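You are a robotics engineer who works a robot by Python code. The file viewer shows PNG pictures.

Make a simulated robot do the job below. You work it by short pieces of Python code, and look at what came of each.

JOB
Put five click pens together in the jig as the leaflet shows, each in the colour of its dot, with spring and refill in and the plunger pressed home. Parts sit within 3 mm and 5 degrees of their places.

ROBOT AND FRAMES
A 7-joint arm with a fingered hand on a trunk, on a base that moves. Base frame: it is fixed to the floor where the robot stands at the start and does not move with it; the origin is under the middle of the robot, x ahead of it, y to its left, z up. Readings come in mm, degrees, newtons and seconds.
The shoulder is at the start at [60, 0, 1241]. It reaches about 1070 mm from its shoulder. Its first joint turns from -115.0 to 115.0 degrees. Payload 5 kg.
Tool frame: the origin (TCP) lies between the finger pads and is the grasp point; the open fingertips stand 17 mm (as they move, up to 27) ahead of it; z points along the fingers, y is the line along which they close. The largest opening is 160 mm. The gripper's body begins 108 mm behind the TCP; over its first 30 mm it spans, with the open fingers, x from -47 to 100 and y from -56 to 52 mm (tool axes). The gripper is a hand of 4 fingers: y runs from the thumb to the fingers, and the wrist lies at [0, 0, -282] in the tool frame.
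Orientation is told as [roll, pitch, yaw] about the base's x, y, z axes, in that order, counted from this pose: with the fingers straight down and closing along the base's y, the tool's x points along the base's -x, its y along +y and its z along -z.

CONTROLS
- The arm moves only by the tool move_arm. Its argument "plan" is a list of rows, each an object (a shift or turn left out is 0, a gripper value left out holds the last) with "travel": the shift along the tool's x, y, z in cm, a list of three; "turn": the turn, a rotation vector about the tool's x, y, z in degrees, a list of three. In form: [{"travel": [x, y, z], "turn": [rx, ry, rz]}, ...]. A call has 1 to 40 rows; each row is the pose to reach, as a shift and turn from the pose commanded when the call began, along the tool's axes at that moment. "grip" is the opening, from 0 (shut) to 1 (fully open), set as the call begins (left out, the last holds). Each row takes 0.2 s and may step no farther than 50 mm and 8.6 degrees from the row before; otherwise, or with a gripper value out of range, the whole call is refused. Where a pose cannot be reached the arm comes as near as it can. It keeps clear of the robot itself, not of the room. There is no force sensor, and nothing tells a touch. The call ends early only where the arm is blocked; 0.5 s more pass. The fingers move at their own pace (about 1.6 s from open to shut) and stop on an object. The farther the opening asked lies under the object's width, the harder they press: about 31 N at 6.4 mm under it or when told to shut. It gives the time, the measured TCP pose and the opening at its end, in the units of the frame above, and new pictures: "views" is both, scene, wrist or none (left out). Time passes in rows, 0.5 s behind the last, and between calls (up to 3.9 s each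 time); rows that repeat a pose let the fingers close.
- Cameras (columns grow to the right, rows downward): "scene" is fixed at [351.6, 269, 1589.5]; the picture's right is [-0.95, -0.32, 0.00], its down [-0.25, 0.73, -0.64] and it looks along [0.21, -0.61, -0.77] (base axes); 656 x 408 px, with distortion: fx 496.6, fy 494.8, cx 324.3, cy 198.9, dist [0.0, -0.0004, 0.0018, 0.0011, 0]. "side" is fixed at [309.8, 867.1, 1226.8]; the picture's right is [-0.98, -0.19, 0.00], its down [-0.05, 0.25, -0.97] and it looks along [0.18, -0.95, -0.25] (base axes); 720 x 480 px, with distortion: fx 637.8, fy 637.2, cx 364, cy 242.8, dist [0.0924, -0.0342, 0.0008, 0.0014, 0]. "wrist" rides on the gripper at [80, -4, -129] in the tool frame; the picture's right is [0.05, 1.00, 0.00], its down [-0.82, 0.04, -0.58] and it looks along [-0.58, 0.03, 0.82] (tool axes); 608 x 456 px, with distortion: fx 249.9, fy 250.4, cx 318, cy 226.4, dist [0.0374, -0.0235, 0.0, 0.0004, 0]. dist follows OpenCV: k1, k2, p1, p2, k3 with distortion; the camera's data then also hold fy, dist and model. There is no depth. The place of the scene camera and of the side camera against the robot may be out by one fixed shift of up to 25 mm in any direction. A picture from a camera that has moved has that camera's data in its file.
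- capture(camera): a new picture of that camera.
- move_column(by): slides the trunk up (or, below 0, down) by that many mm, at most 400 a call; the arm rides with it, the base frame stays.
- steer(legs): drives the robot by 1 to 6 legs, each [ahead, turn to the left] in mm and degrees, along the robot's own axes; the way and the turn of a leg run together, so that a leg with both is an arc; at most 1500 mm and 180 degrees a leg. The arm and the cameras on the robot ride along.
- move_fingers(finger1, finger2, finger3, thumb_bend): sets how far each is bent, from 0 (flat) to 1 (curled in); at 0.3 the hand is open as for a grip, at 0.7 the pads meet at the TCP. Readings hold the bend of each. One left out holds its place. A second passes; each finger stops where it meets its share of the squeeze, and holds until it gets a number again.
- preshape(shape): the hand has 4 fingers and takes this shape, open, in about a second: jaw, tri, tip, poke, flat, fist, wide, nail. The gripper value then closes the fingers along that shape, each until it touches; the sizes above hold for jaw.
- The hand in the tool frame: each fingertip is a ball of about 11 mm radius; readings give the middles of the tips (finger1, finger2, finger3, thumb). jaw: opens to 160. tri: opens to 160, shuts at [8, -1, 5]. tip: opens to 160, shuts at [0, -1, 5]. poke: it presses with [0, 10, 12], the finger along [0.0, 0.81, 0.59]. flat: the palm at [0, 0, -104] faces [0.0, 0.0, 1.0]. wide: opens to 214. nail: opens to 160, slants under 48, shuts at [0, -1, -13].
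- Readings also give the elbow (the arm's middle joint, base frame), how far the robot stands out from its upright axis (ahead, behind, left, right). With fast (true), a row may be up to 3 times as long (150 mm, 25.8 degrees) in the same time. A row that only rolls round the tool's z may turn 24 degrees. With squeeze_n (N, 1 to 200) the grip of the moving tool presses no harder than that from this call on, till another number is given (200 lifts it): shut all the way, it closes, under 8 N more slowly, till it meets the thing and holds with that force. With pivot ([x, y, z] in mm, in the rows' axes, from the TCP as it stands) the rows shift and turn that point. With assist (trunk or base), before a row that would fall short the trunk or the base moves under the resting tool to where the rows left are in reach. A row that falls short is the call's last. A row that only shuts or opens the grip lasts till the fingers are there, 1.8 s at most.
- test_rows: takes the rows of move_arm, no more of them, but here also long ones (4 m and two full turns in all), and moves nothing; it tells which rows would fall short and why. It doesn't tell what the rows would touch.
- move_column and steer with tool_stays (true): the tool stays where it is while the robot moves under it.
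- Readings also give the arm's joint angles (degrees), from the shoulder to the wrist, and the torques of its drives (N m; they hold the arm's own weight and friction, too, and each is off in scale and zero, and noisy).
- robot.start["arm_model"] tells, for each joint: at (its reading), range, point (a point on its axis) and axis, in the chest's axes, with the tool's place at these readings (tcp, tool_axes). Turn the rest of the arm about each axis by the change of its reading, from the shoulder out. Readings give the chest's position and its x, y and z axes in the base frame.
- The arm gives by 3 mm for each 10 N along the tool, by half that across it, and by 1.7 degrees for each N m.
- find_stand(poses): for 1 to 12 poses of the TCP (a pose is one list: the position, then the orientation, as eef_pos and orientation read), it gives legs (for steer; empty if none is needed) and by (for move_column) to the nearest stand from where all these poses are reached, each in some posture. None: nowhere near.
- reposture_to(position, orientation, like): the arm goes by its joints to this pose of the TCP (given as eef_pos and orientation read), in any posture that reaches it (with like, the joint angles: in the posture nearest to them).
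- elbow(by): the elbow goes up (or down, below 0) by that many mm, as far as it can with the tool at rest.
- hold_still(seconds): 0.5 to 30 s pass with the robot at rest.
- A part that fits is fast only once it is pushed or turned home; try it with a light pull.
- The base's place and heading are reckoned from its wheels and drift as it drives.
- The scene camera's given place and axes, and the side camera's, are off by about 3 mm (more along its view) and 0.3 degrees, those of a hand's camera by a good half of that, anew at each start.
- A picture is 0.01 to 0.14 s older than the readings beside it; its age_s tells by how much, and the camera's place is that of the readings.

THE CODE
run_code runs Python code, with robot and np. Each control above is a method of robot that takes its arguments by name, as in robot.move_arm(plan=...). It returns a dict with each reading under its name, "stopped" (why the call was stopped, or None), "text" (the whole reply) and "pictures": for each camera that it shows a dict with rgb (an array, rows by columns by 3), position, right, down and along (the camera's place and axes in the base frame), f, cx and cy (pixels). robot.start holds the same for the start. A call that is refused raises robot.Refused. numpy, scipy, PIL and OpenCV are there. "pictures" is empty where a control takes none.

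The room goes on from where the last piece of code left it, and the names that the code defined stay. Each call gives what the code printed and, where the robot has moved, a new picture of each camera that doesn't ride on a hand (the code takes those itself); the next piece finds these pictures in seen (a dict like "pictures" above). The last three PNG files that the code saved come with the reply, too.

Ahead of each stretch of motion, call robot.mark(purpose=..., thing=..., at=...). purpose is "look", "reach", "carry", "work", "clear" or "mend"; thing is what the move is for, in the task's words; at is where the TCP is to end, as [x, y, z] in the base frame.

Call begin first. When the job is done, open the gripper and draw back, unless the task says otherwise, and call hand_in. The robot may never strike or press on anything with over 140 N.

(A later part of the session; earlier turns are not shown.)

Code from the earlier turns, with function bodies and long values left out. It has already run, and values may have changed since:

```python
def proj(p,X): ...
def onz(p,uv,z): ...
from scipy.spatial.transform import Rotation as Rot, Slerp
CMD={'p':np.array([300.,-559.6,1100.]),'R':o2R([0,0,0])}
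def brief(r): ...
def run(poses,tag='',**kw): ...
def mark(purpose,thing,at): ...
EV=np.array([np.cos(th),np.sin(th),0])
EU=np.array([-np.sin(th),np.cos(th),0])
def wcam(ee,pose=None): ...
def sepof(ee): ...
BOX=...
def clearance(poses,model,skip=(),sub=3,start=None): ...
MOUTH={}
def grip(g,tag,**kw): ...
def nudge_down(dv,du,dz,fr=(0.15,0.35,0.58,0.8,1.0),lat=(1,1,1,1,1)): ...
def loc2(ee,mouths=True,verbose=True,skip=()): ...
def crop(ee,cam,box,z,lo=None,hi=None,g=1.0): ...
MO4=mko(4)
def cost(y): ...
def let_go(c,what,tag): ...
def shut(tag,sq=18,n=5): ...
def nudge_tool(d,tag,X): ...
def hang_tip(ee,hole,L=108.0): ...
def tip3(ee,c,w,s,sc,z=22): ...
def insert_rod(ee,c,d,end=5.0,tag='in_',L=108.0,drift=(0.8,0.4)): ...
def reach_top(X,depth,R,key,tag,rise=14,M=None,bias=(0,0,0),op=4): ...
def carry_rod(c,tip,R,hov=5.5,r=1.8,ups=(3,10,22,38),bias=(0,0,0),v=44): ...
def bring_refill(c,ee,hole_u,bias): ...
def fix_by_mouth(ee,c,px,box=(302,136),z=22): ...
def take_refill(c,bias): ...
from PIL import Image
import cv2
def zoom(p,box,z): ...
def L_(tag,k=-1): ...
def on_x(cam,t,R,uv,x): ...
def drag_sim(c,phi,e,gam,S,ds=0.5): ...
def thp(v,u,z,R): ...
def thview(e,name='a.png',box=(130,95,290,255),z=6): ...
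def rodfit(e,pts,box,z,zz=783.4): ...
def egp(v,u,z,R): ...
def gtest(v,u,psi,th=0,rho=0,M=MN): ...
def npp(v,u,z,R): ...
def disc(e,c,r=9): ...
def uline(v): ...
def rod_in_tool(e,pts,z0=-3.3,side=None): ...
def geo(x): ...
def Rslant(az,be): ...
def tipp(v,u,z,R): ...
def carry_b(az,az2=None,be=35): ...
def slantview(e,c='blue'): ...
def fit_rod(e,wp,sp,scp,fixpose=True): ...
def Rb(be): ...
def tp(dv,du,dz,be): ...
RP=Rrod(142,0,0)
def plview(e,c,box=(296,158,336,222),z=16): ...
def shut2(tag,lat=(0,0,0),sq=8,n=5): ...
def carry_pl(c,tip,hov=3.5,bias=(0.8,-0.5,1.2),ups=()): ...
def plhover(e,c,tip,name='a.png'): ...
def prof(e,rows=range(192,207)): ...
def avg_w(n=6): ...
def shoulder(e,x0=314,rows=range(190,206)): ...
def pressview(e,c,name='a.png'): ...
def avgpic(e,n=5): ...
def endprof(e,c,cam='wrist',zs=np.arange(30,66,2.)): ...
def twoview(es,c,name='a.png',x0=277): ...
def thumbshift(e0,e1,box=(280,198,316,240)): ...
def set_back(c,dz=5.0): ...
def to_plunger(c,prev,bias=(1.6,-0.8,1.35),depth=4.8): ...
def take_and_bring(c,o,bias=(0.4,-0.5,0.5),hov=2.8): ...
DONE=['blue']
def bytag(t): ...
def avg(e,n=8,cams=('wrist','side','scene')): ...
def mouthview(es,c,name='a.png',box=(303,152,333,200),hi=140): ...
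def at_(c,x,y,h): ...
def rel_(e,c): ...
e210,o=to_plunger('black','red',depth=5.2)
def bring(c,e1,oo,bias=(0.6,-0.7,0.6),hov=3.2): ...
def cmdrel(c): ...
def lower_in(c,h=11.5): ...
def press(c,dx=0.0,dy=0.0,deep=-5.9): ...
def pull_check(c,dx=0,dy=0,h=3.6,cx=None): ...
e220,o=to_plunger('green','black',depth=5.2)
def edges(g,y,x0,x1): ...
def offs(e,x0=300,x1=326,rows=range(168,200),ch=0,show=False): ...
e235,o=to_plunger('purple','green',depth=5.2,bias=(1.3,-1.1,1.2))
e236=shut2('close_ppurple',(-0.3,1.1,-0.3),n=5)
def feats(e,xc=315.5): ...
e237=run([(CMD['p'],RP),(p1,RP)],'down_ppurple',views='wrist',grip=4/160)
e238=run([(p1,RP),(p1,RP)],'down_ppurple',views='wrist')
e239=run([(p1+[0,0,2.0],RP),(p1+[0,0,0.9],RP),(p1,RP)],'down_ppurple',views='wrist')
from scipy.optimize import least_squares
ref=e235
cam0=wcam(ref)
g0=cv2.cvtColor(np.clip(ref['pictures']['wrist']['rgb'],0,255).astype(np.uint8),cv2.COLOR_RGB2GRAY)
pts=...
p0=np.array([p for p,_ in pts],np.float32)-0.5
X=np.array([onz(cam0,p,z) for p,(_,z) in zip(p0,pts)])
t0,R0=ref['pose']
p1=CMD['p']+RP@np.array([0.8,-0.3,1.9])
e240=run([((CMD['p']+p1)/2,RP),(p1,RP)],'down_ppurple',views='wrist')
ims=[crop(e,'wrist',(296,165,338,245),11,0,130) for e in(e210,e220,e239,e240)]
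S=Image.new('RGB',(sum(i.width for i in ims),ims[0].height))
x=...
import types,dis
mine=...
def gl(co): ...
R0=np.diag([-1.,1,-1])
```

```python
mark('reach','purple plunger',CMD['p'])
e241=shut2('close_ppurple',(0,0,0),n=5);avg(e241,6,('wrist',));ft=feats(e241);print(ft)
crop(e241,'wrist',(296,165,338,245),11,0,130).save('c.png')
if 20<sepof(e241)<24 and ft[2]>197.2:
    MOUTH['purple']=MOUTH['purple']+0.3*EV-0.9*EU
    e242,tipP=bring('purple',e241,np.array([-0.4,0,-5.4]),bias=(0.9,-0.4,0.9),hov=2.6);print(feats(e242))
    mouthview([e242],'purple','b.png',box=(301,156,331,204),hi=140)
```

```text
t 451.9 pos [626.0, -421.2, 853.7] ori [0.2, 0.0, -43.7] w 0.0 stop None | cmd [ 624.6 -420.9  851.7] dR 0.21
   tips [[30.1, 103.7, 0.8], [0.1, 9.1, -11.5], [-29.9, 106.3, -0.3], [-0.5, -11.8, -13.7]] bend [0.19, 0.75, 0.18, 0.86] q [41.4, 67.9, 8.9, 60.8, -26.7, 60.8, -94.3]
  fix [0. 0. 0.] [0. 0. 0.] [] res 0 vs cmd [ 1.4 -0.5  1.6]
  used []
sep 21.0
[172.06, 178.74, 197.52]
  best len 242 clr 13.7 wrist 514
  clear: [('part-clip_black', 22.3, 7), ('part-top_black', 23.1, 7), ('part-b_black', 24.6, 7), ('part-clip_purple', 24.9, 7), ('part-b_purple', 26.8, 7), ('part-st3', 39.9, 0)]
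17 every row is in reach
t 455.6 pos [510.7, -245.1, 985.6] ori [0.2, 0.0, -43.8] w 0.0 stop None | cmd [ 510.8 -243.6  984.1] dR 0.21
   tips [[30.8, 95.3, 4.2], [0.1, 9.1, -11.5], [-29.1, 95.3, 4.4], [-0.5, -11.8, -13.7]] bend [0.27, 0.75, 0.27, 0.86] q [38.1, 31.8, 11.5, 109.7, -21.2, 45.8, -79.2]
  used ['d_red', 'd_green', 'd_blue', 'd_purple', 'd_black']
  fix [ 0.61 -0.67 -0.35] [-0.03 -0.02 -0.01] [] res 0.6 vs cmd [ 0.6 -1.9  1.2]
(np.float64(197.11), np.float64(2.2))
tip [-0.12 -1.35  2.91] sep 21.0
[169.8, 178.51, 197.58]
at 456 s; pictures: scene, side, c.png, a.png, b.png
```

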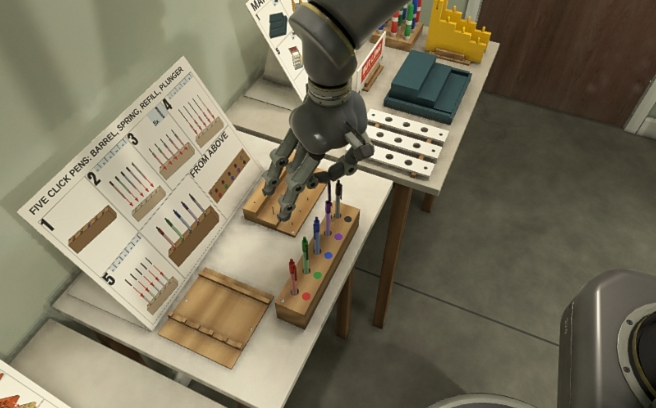

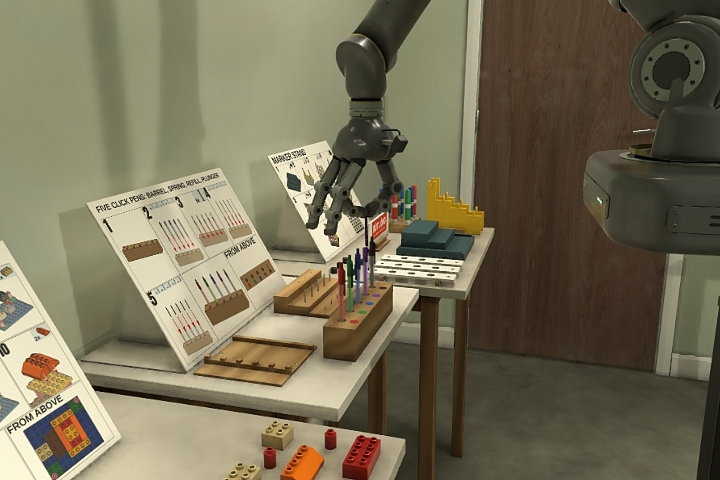

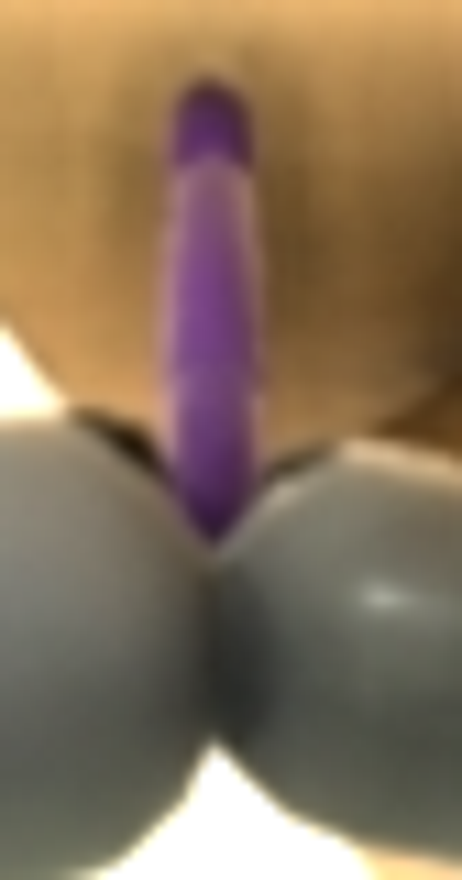

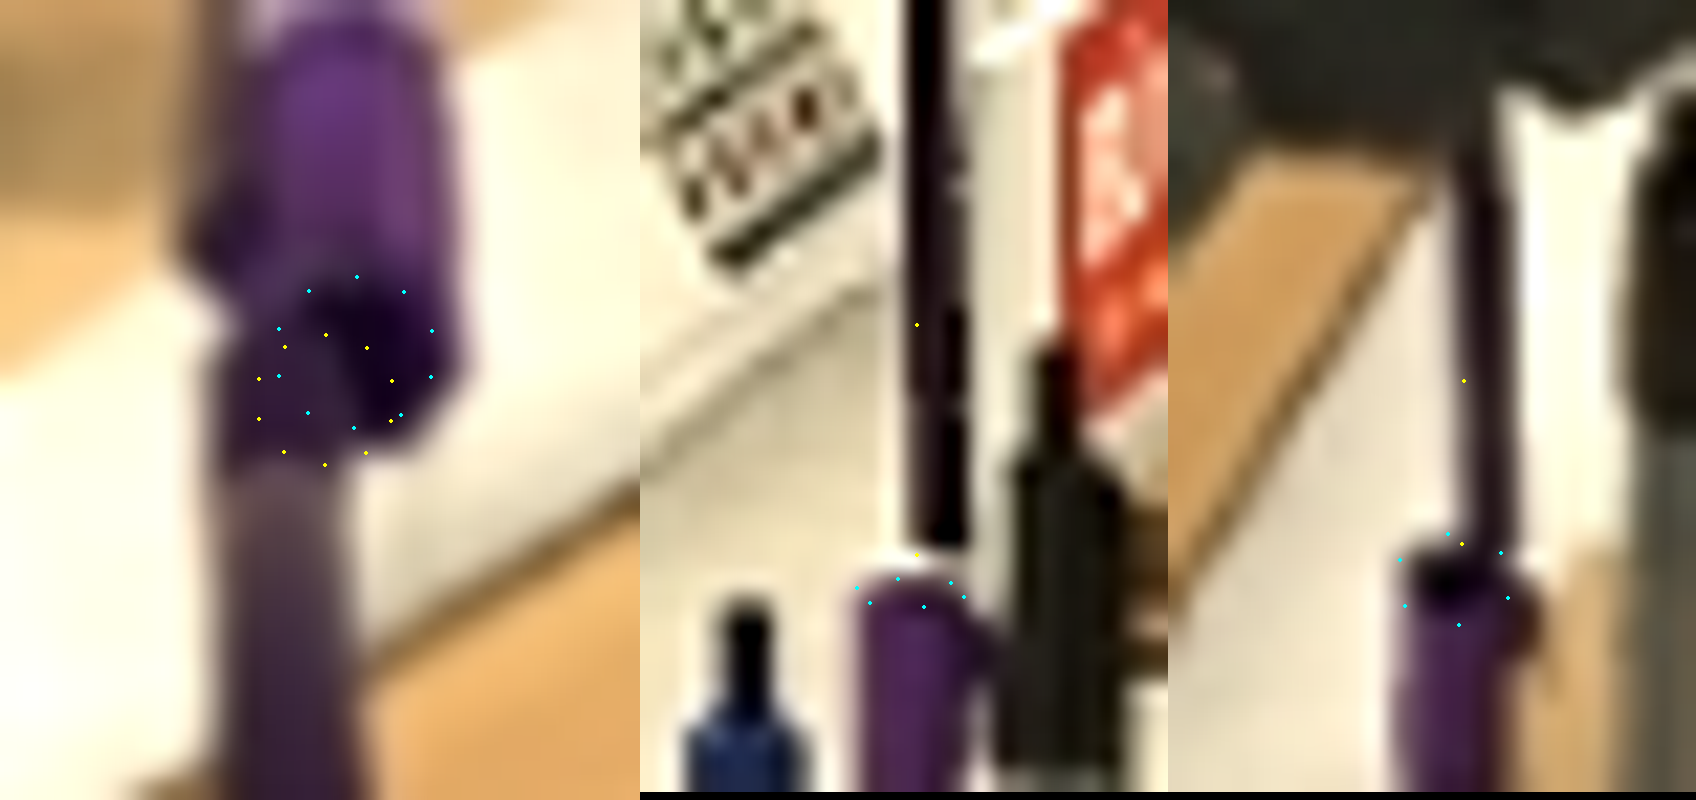

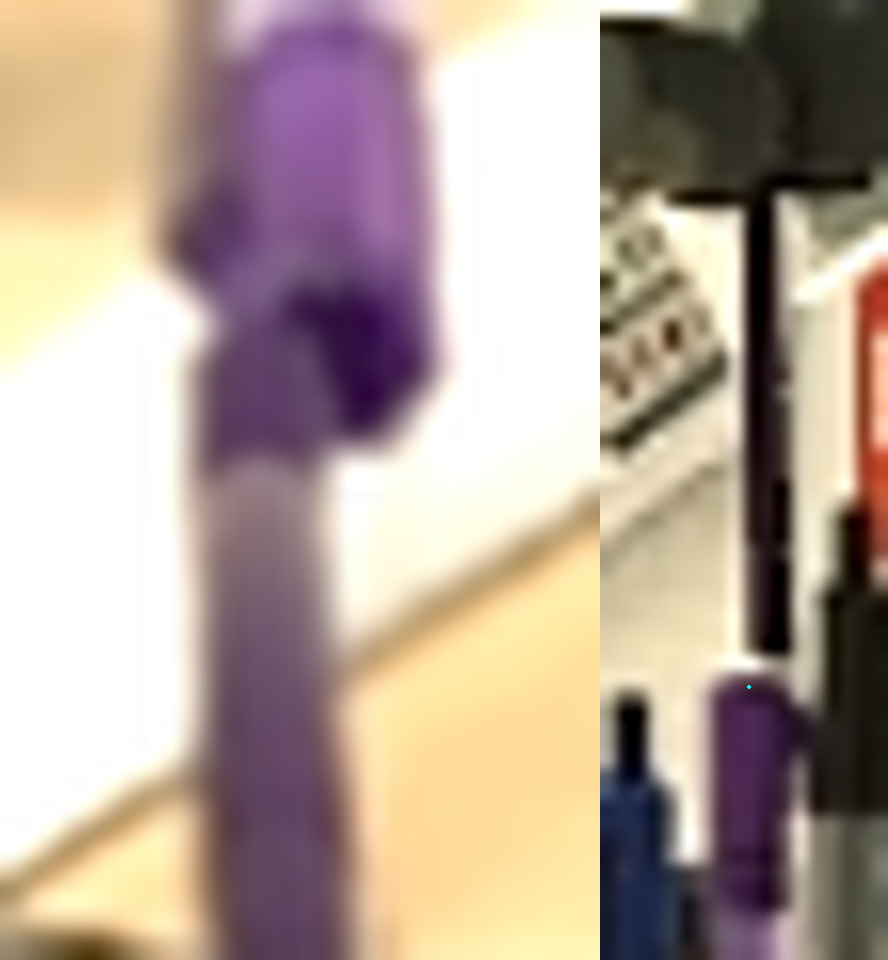

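```python
e243=run(nudge_down(1.9,2.0,1.8,fr=(0.3,0.7,1),lat=(0.7,1,1)),'near_pl_purple',views='wrist');loc2(e243,skip=tuple(DONE)+('purple',));avg(e243,10);print(feats(e243),np.round(RP.T@(e243['pose'][0]-e242['pose'][0]),2))
plhover(e243,'purple',tipP);mouthview([e242,e243],'purple','b.png',box=(299,156,329,204),hi=140);offs(e243,x0=302,x1=326,ch=1,show=True)
```

```text
t 456.7 pos [513.2, -243.1, 980.7] ori [0.2, 0.0, -43.7] w 0.0 stop None | cmd [ 512.9 -241.8  982.3] dR 0.21
   tips [[30.8, 95.3, 4.2], [0.1, 9.1, -11.5], [-29.1, 95.3, 4.4], [-0.5, -11.8, -13.7]] bend [0.27, 0.75, 0.27, 0.86] q [37.7, 32.1, 11.5, 109.6, -21.2, 45.5, -78.8]
  used ['d_red', 'd_green', 'd_blue', 'd_purple']
  fix [ 1.46 -0.87  0.5 ] [-0.02 -0.03 -0.01] [] res 0.8 vs cmd [ 1.3 -1.5 -0.4]
[169.47, 177.72, 197.47] [-0.58  3.54  3.45]
tip [ 2.44  1.09 -0.54] sep 21.0
[[168.0, 311.34, 14.41], [169.0, 311.47, 14.12], [170.0, 311.79, 13.46], [171.0, 312.27, 12.56], [172.0, 312.67, 11.96], [173.0, 312.78, 12.07], [174.0, 312.9, 11.98], [175.0, 312.98, 11.52], [176.0, 312.85, 10.56], [177.0, 312.83, 8.94], [178.0, 313.04, 7.45], [179.0, 313.14, 7.26], [180.0, 313.2, 7.34], [181.0, 313.17, 7.24], [182.0, 313.1, 6.9], [183.0, 312.94, 6.43], [184.0, 312.94, 6.17], [185.0, 316.51, 13.1], [186.0, 313.51, 7.0], [187.0, 315.04, 10.08], [188.0, 314.36, 8.76], [189.0, 313.83, 7.69], [190.0, 313.7, 7.35], [191.0, 313.7, 7.41], [192.0, 313.66, 7.78], [193.0, 313.4, 8.65], [194.0, 312.71, 10.38], [195.0, 312.03, 12.14], [196.0, 311.31, 13.76], [197.0, 311.12, 14.26], [198.0, 314.54, 7.63], [199.0, 314.43, 7.89]]
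mouth x 312.83 row 172.95 | plunger x there 312.97 slope 0.065 rotor row 178.50 | dy 0.11 mm, rotor-mouth 5.55 px
at 457 s; pictures: scene, side, a.png, b.png
```

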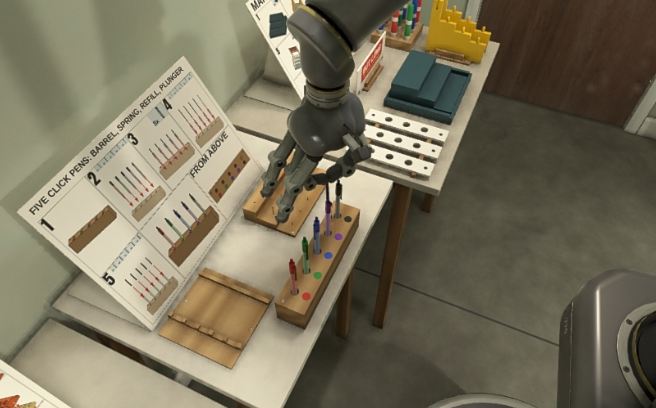

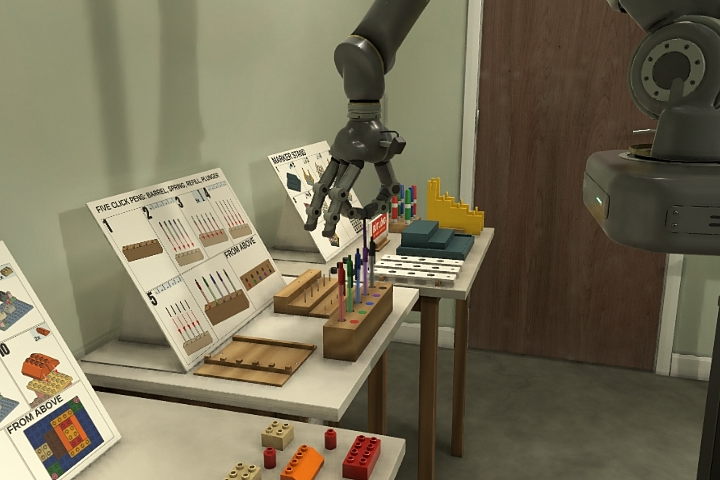

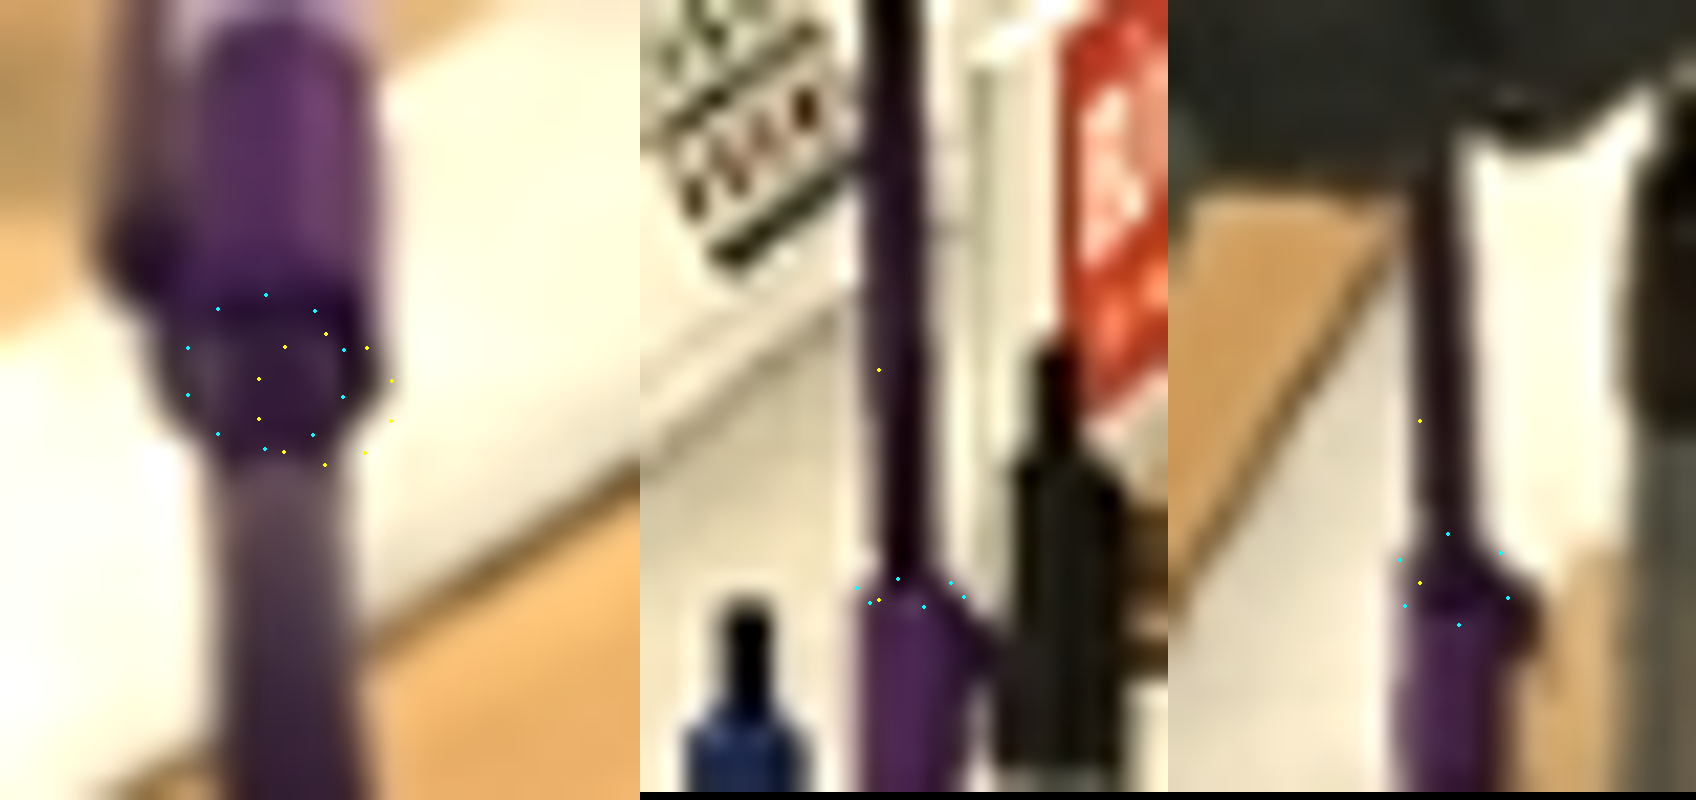

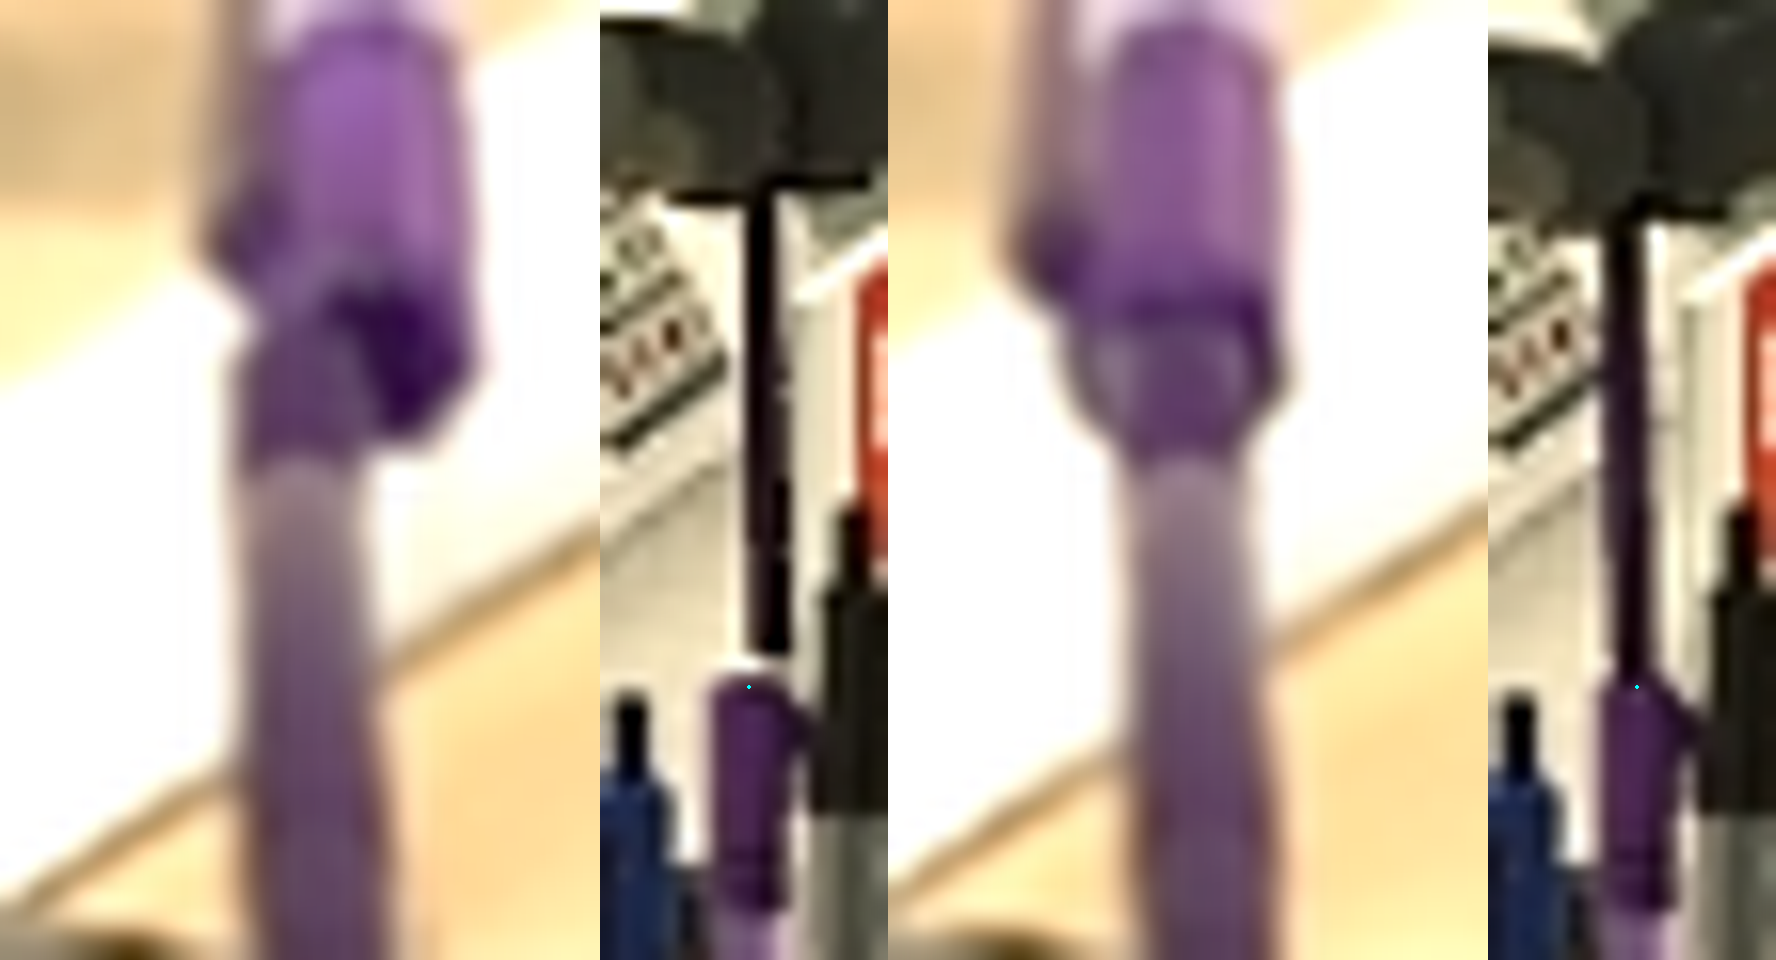

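```python
e244=run(nudge_down(0.0,0.2,4.2,fr=(0.2,0.45,0.72,1),lat=(1,1,1,1)),'in_pl_purple',views='wrist');loc2(e244,skip=tuple(DONE)+('purple',));avg(e244,10);print(feats(e244,313.5),feats(e243,313.5),np.round(RP.T@(e244['pose'][0]-e243['pose'][0]),2))
mouthview([e243,e244],'purple','b.png',box=(299,156,329,204),hi=140);offs(e244,x0=300,x1=324,ch=1)
```

```text
t 457.8 pos [514.3, -243.2, 977.5] ori [0.2, 0.0, -43.7] w 0.0 stop None | cmd [ 513.  -241.6  978.1] dR 0.21
   tips [[30.8, 95.3, 4.2], [0.1, 9.1, -11.5], [-29.1, 95.3, 4.4], [-0.5, -11.8, -13.7]] bend [0.27, 0.75, 0.27, 0.86] q [37.5, 32.5, 11.4, 109.7, -21.2, 45.0, -78.5]
  used ['d_red', 'd_green', 'd_blue', 'd_purple', 'd_black']
  fix [-0.15 -0.02  0.69] [ 0.01  0.01 -0.01] [] res 0.6 vs cmd [ 1.1 -0.7  0.2]
[171.06, 178.57, 197.33] [169.61, 178.55, 197.44] [0.78 0.61 3.54]
Traceback (most recent call last):
  File "code363", line 2, in <module>
    mouthview([e243,e244],'purple','b.png',box=(299,156,329,204),hi=140);offs(e244,x0=300,x1=324,ch=1)
                                                                         ~~~~^^^^^^^^^^^^^^^^^^^^^^^^^
  File "code344", line 9, in offs
    j=[i for i in range(k,len(D)-1) if W[i]>=9.5>W[i+1]][0];yfar=D[j,0]+(W[j]-9.5)/(W[j]-W[j+1]);ym=yfar-3.7
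      ~~~~~~~~~~~~~~~~~~~~~~~~~~~~~~~~~~~~~~~~~~~~~~~~~~^^^
IndexError: list index out of range
at 458 s; pictures: scene, side, b.png
```

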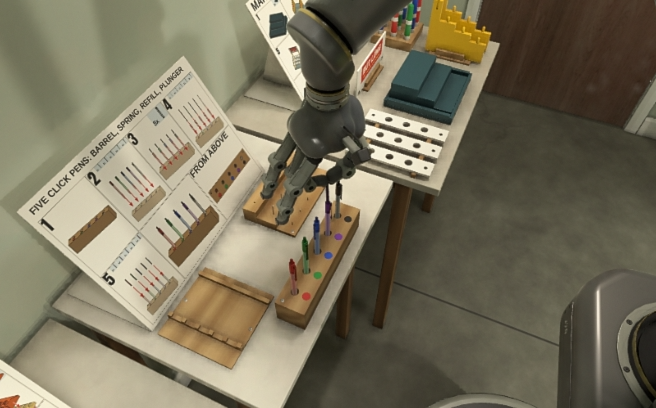

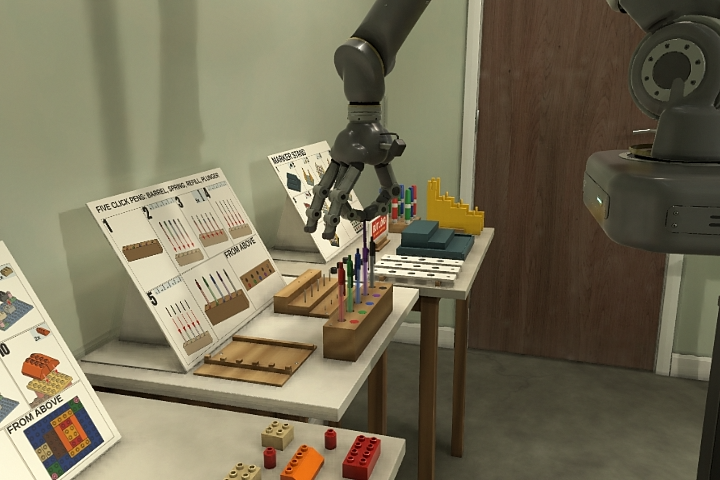

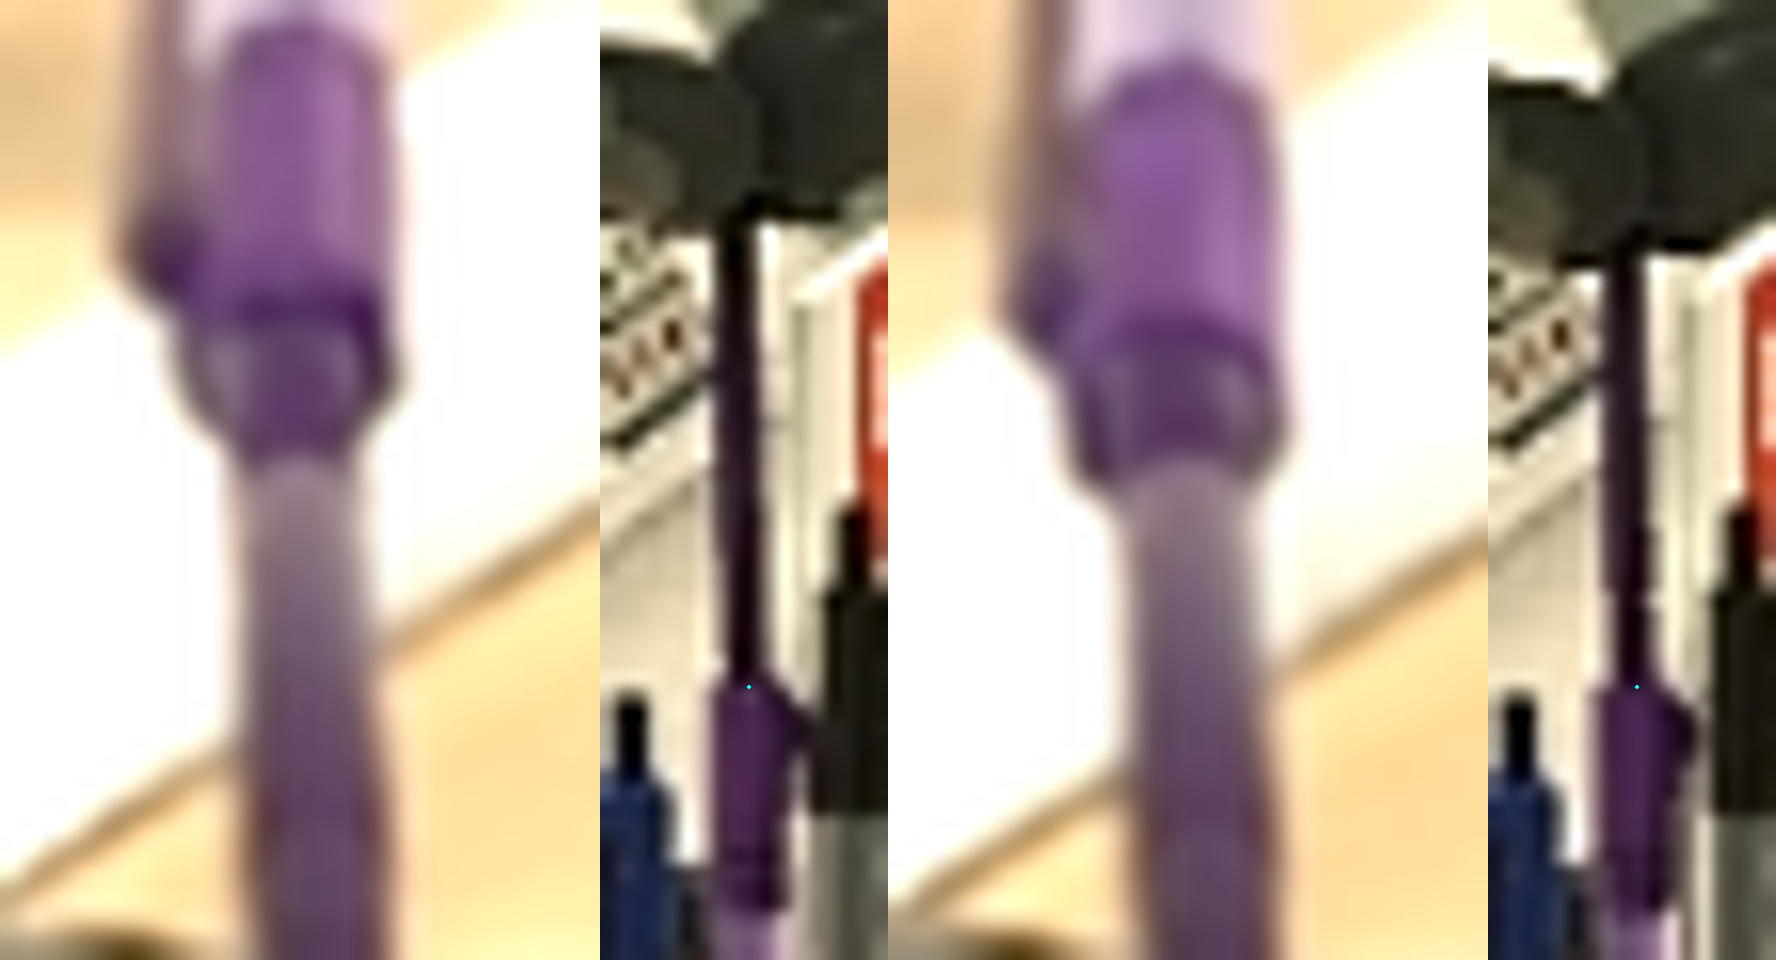

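```python
x,y,z=cmdrel('purple');print(x,y,z)
ps=[at_('purple',x,y-0.9,-z-4),at_('purple',x,y-1.7,-z-12),at_('purple',x,y-2.0,-z-22),at_('purple',x,y-2.0,16.5),at_('purple',x,y-2.0,11.5)]
cl_=clearance(ps,MO4,skip=('b_purple','clip_purple'))
e245=run(ps,'in2_pl_purple',views='wrist');loc2(e245,skip=tuple(DONE)+('purple',));avg(e245,4);print(sepof(e245),np.round(cmdrel('purple'),1),rel_(e245,'purple'))
twoview([e245],'purple',x0=288)
```

```text
1.0927090822399985 2.6644894347031247 -48.80000000000007
  clear: [('th-top_black', 19.6, 4), ('f2-top_blue', 19.8, 4), ('f2-clip_blue', 23.7, 4), ('th-clip_black', 24.2, 4), ('f2-b_blue', 25.5, 4), ('th-b_black', 25.9, 4)]
t 459.1 pos [512.9, -243.3, 940.5] ori [0.2, 0.0, -43.7] w 0.0 stop None | cmd [ 511.6 -243.1  940.8] dR 0.21
   tips [[30.8, 95.3, 4.2], [0.1, 9.1, -11.5], [-29.1, 95.3, 4.4], [0.3, -10.5, -13.5]] bend [0.27, 0.75, 0.27, 0.86] q [36.9, 36.5, 10.5, 109.8, -21.0, 40.1, -76.2]
  used ['d_red', 'd_green', 'd_blue', 'd_purple', 'd_black']
  fix [ 0.29 -0.28  0.46] [-0.   -0.01 -0.  ] [] res 0.2 vs cmd [1.2 0.4 0.6]
19.70279168036855 [  1.1   0.7 -11.5] [  0.4   1.8 -12.1]
at 459 s; pictures: scene, side, a.png
```

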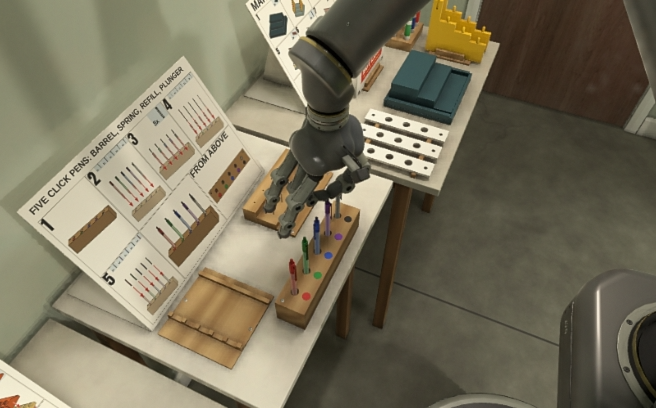

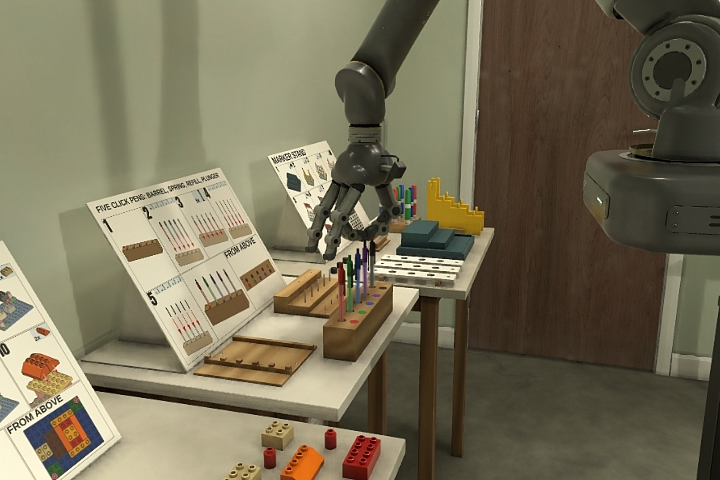

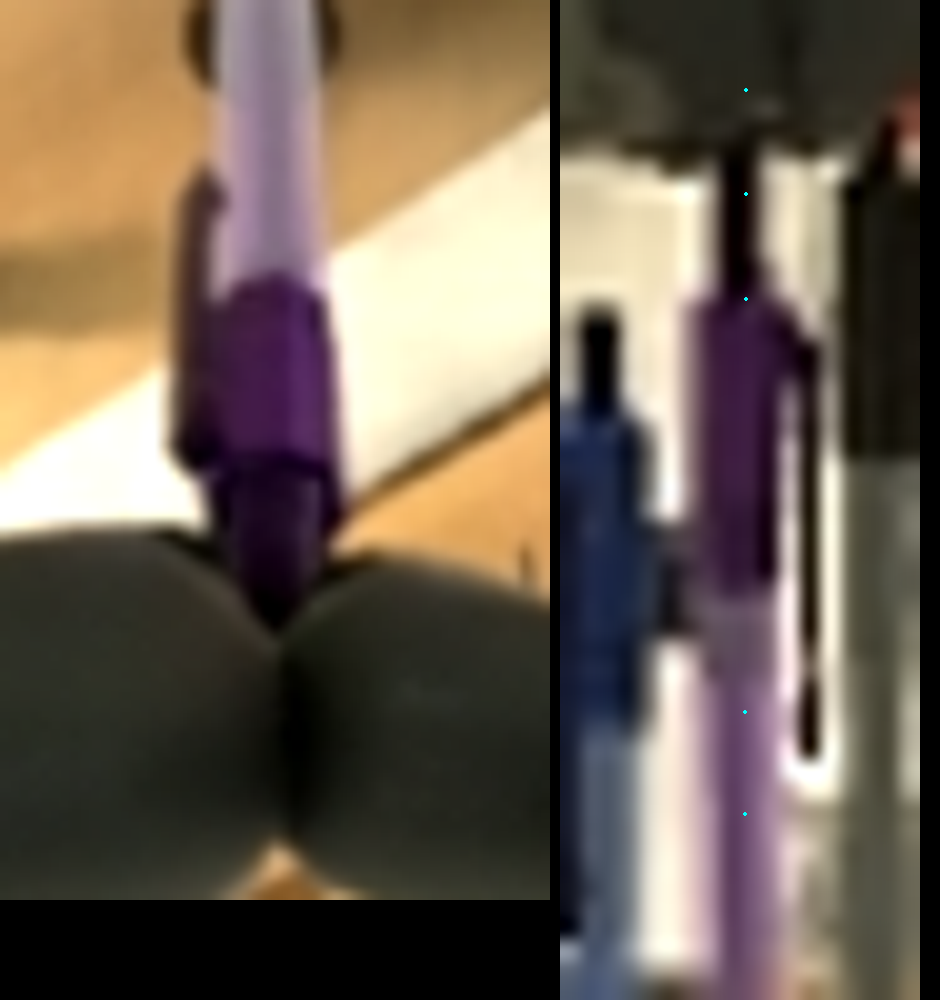

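```python
mark('clear','purple plunger',CMD['p'])
e246=grip(4/160,'rel_ppurple',views='wrist');loc2(e246,skip=tuple(DONE)+('purple',));avg(e246,4);print(rel_(e246,'purple'))
twoview([e245,e246],'purple',x0=288)
```

```text
t 460.7 pos [512.8, -243.3, 940.9] ori [0.2, 0.0, -43.7] w 3.6 stop None | cmd [ 511.6 -243.1  940.8] dR 0.21
   tips [[29.8, 123.8, -13.3], [-0.2, 12.2, -10.6], [-30.4, 121.6, -13.1], [0.0, -14.4, -13.8]] bend [0.03, 0.73, 0.04, 0.86] q [36.9, 36.5, 10.5, 109.9, -21.0, 40.1, -76.2]
  used ['d_red', 'd_green', 'd_blue', 'd_purple', 'd_black']
  fix [ 0.38 -0.37  0.46] [-0.   -0.01 -0.  ] [] res 0.2 vs cmd [1.2 0.4 0.9]
[  0.3   1.7 -12.4]
at 461 s; pictures: scene, side, a.png
```

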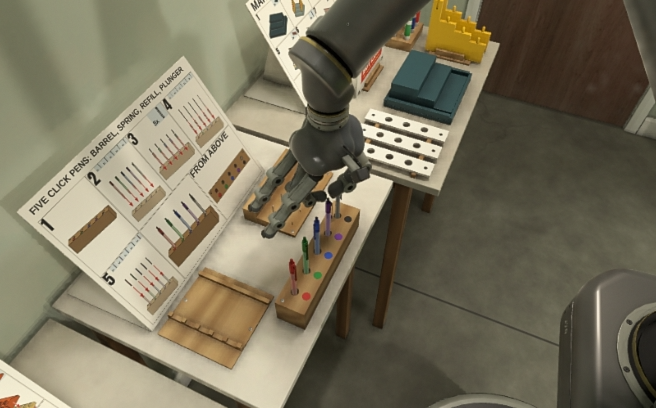

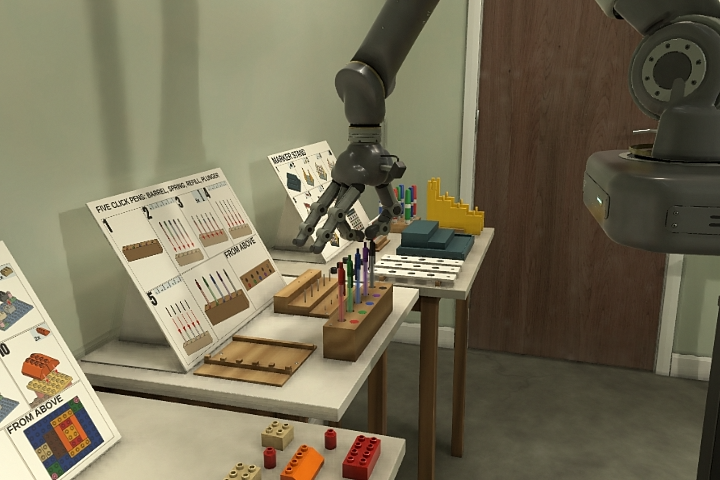

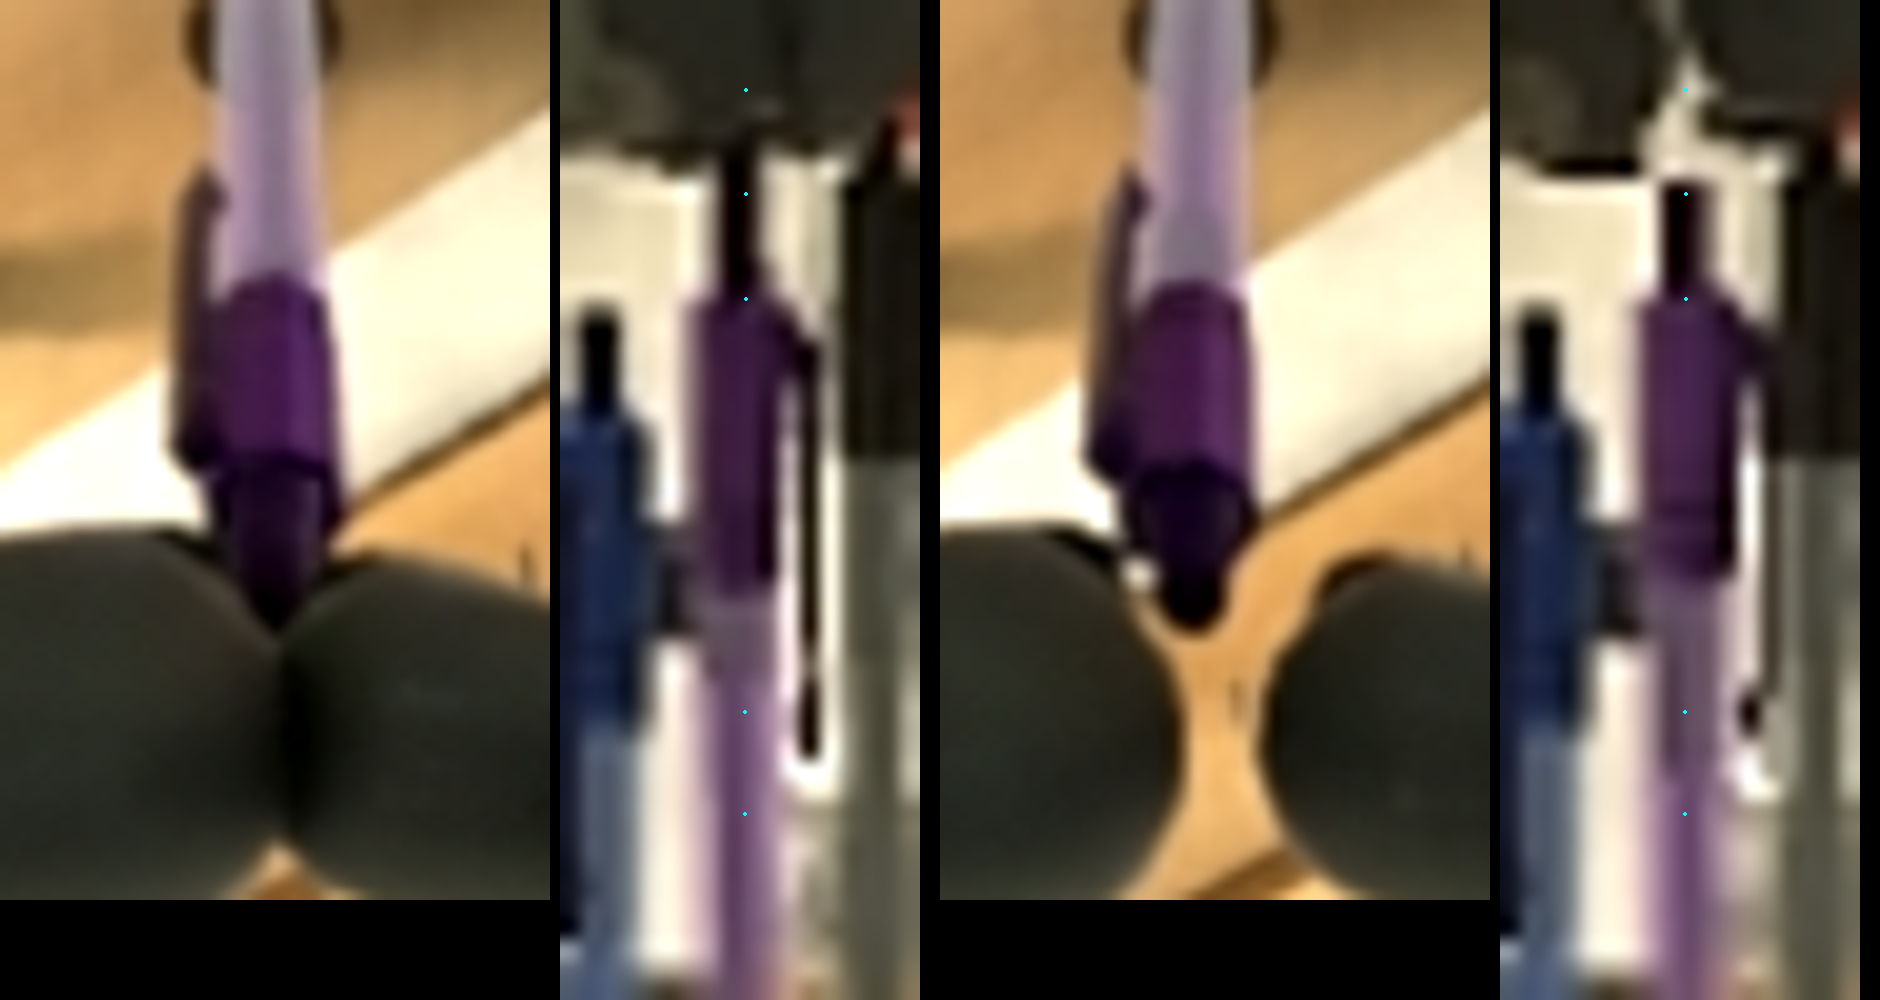

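```python
e247=press('purple',dy=-0.7,deep=-5.7)
twoview([e246,e247],'purple',x0=288)
```

```text
clear: [('f2-clip_blue', 10.4, 7), ('f2-b_blue', 13.0, 6), ('f2-top_blue', 13.6, 8), ('th-clip_black', 14.2, 6), ('th-top_black', 15.3, 6), ('th-b_black', 16.7, 6)]
every row is in reach
t 463.8 pos [509.8, -243.9, 942.8] ori [0.2, 0.0, -43.7] w 3.6 stop None | cmd [ 511.5 -242.9  941.8] dR 0.21
   tips [[29.9, 123.9, -15.1], [-0.2, 12.2, -10.6], [-29.1, 125.3, -15.0], [-0.6, -15.3, -14.2]] bend [0.02, 0.73, 0.01, 0.6] q [37.2, 36.4, 10.6, 109.9, -21.0, 40.2, -76.6]
  used ['d_red', 'd_green', 'd_blue', 'd_purple', 'd_black']
  fix [ 2.01 -0.46  0.14] [-0.02 -0.02 -0.03] [] res 0.2 vs cmd [ 0.8 -1.9  0.9]
[  1.3   0.8 -12.5] [ -0.5  -0.3 -13.4]
at 464 s; pictures: scene, side, a.png
```

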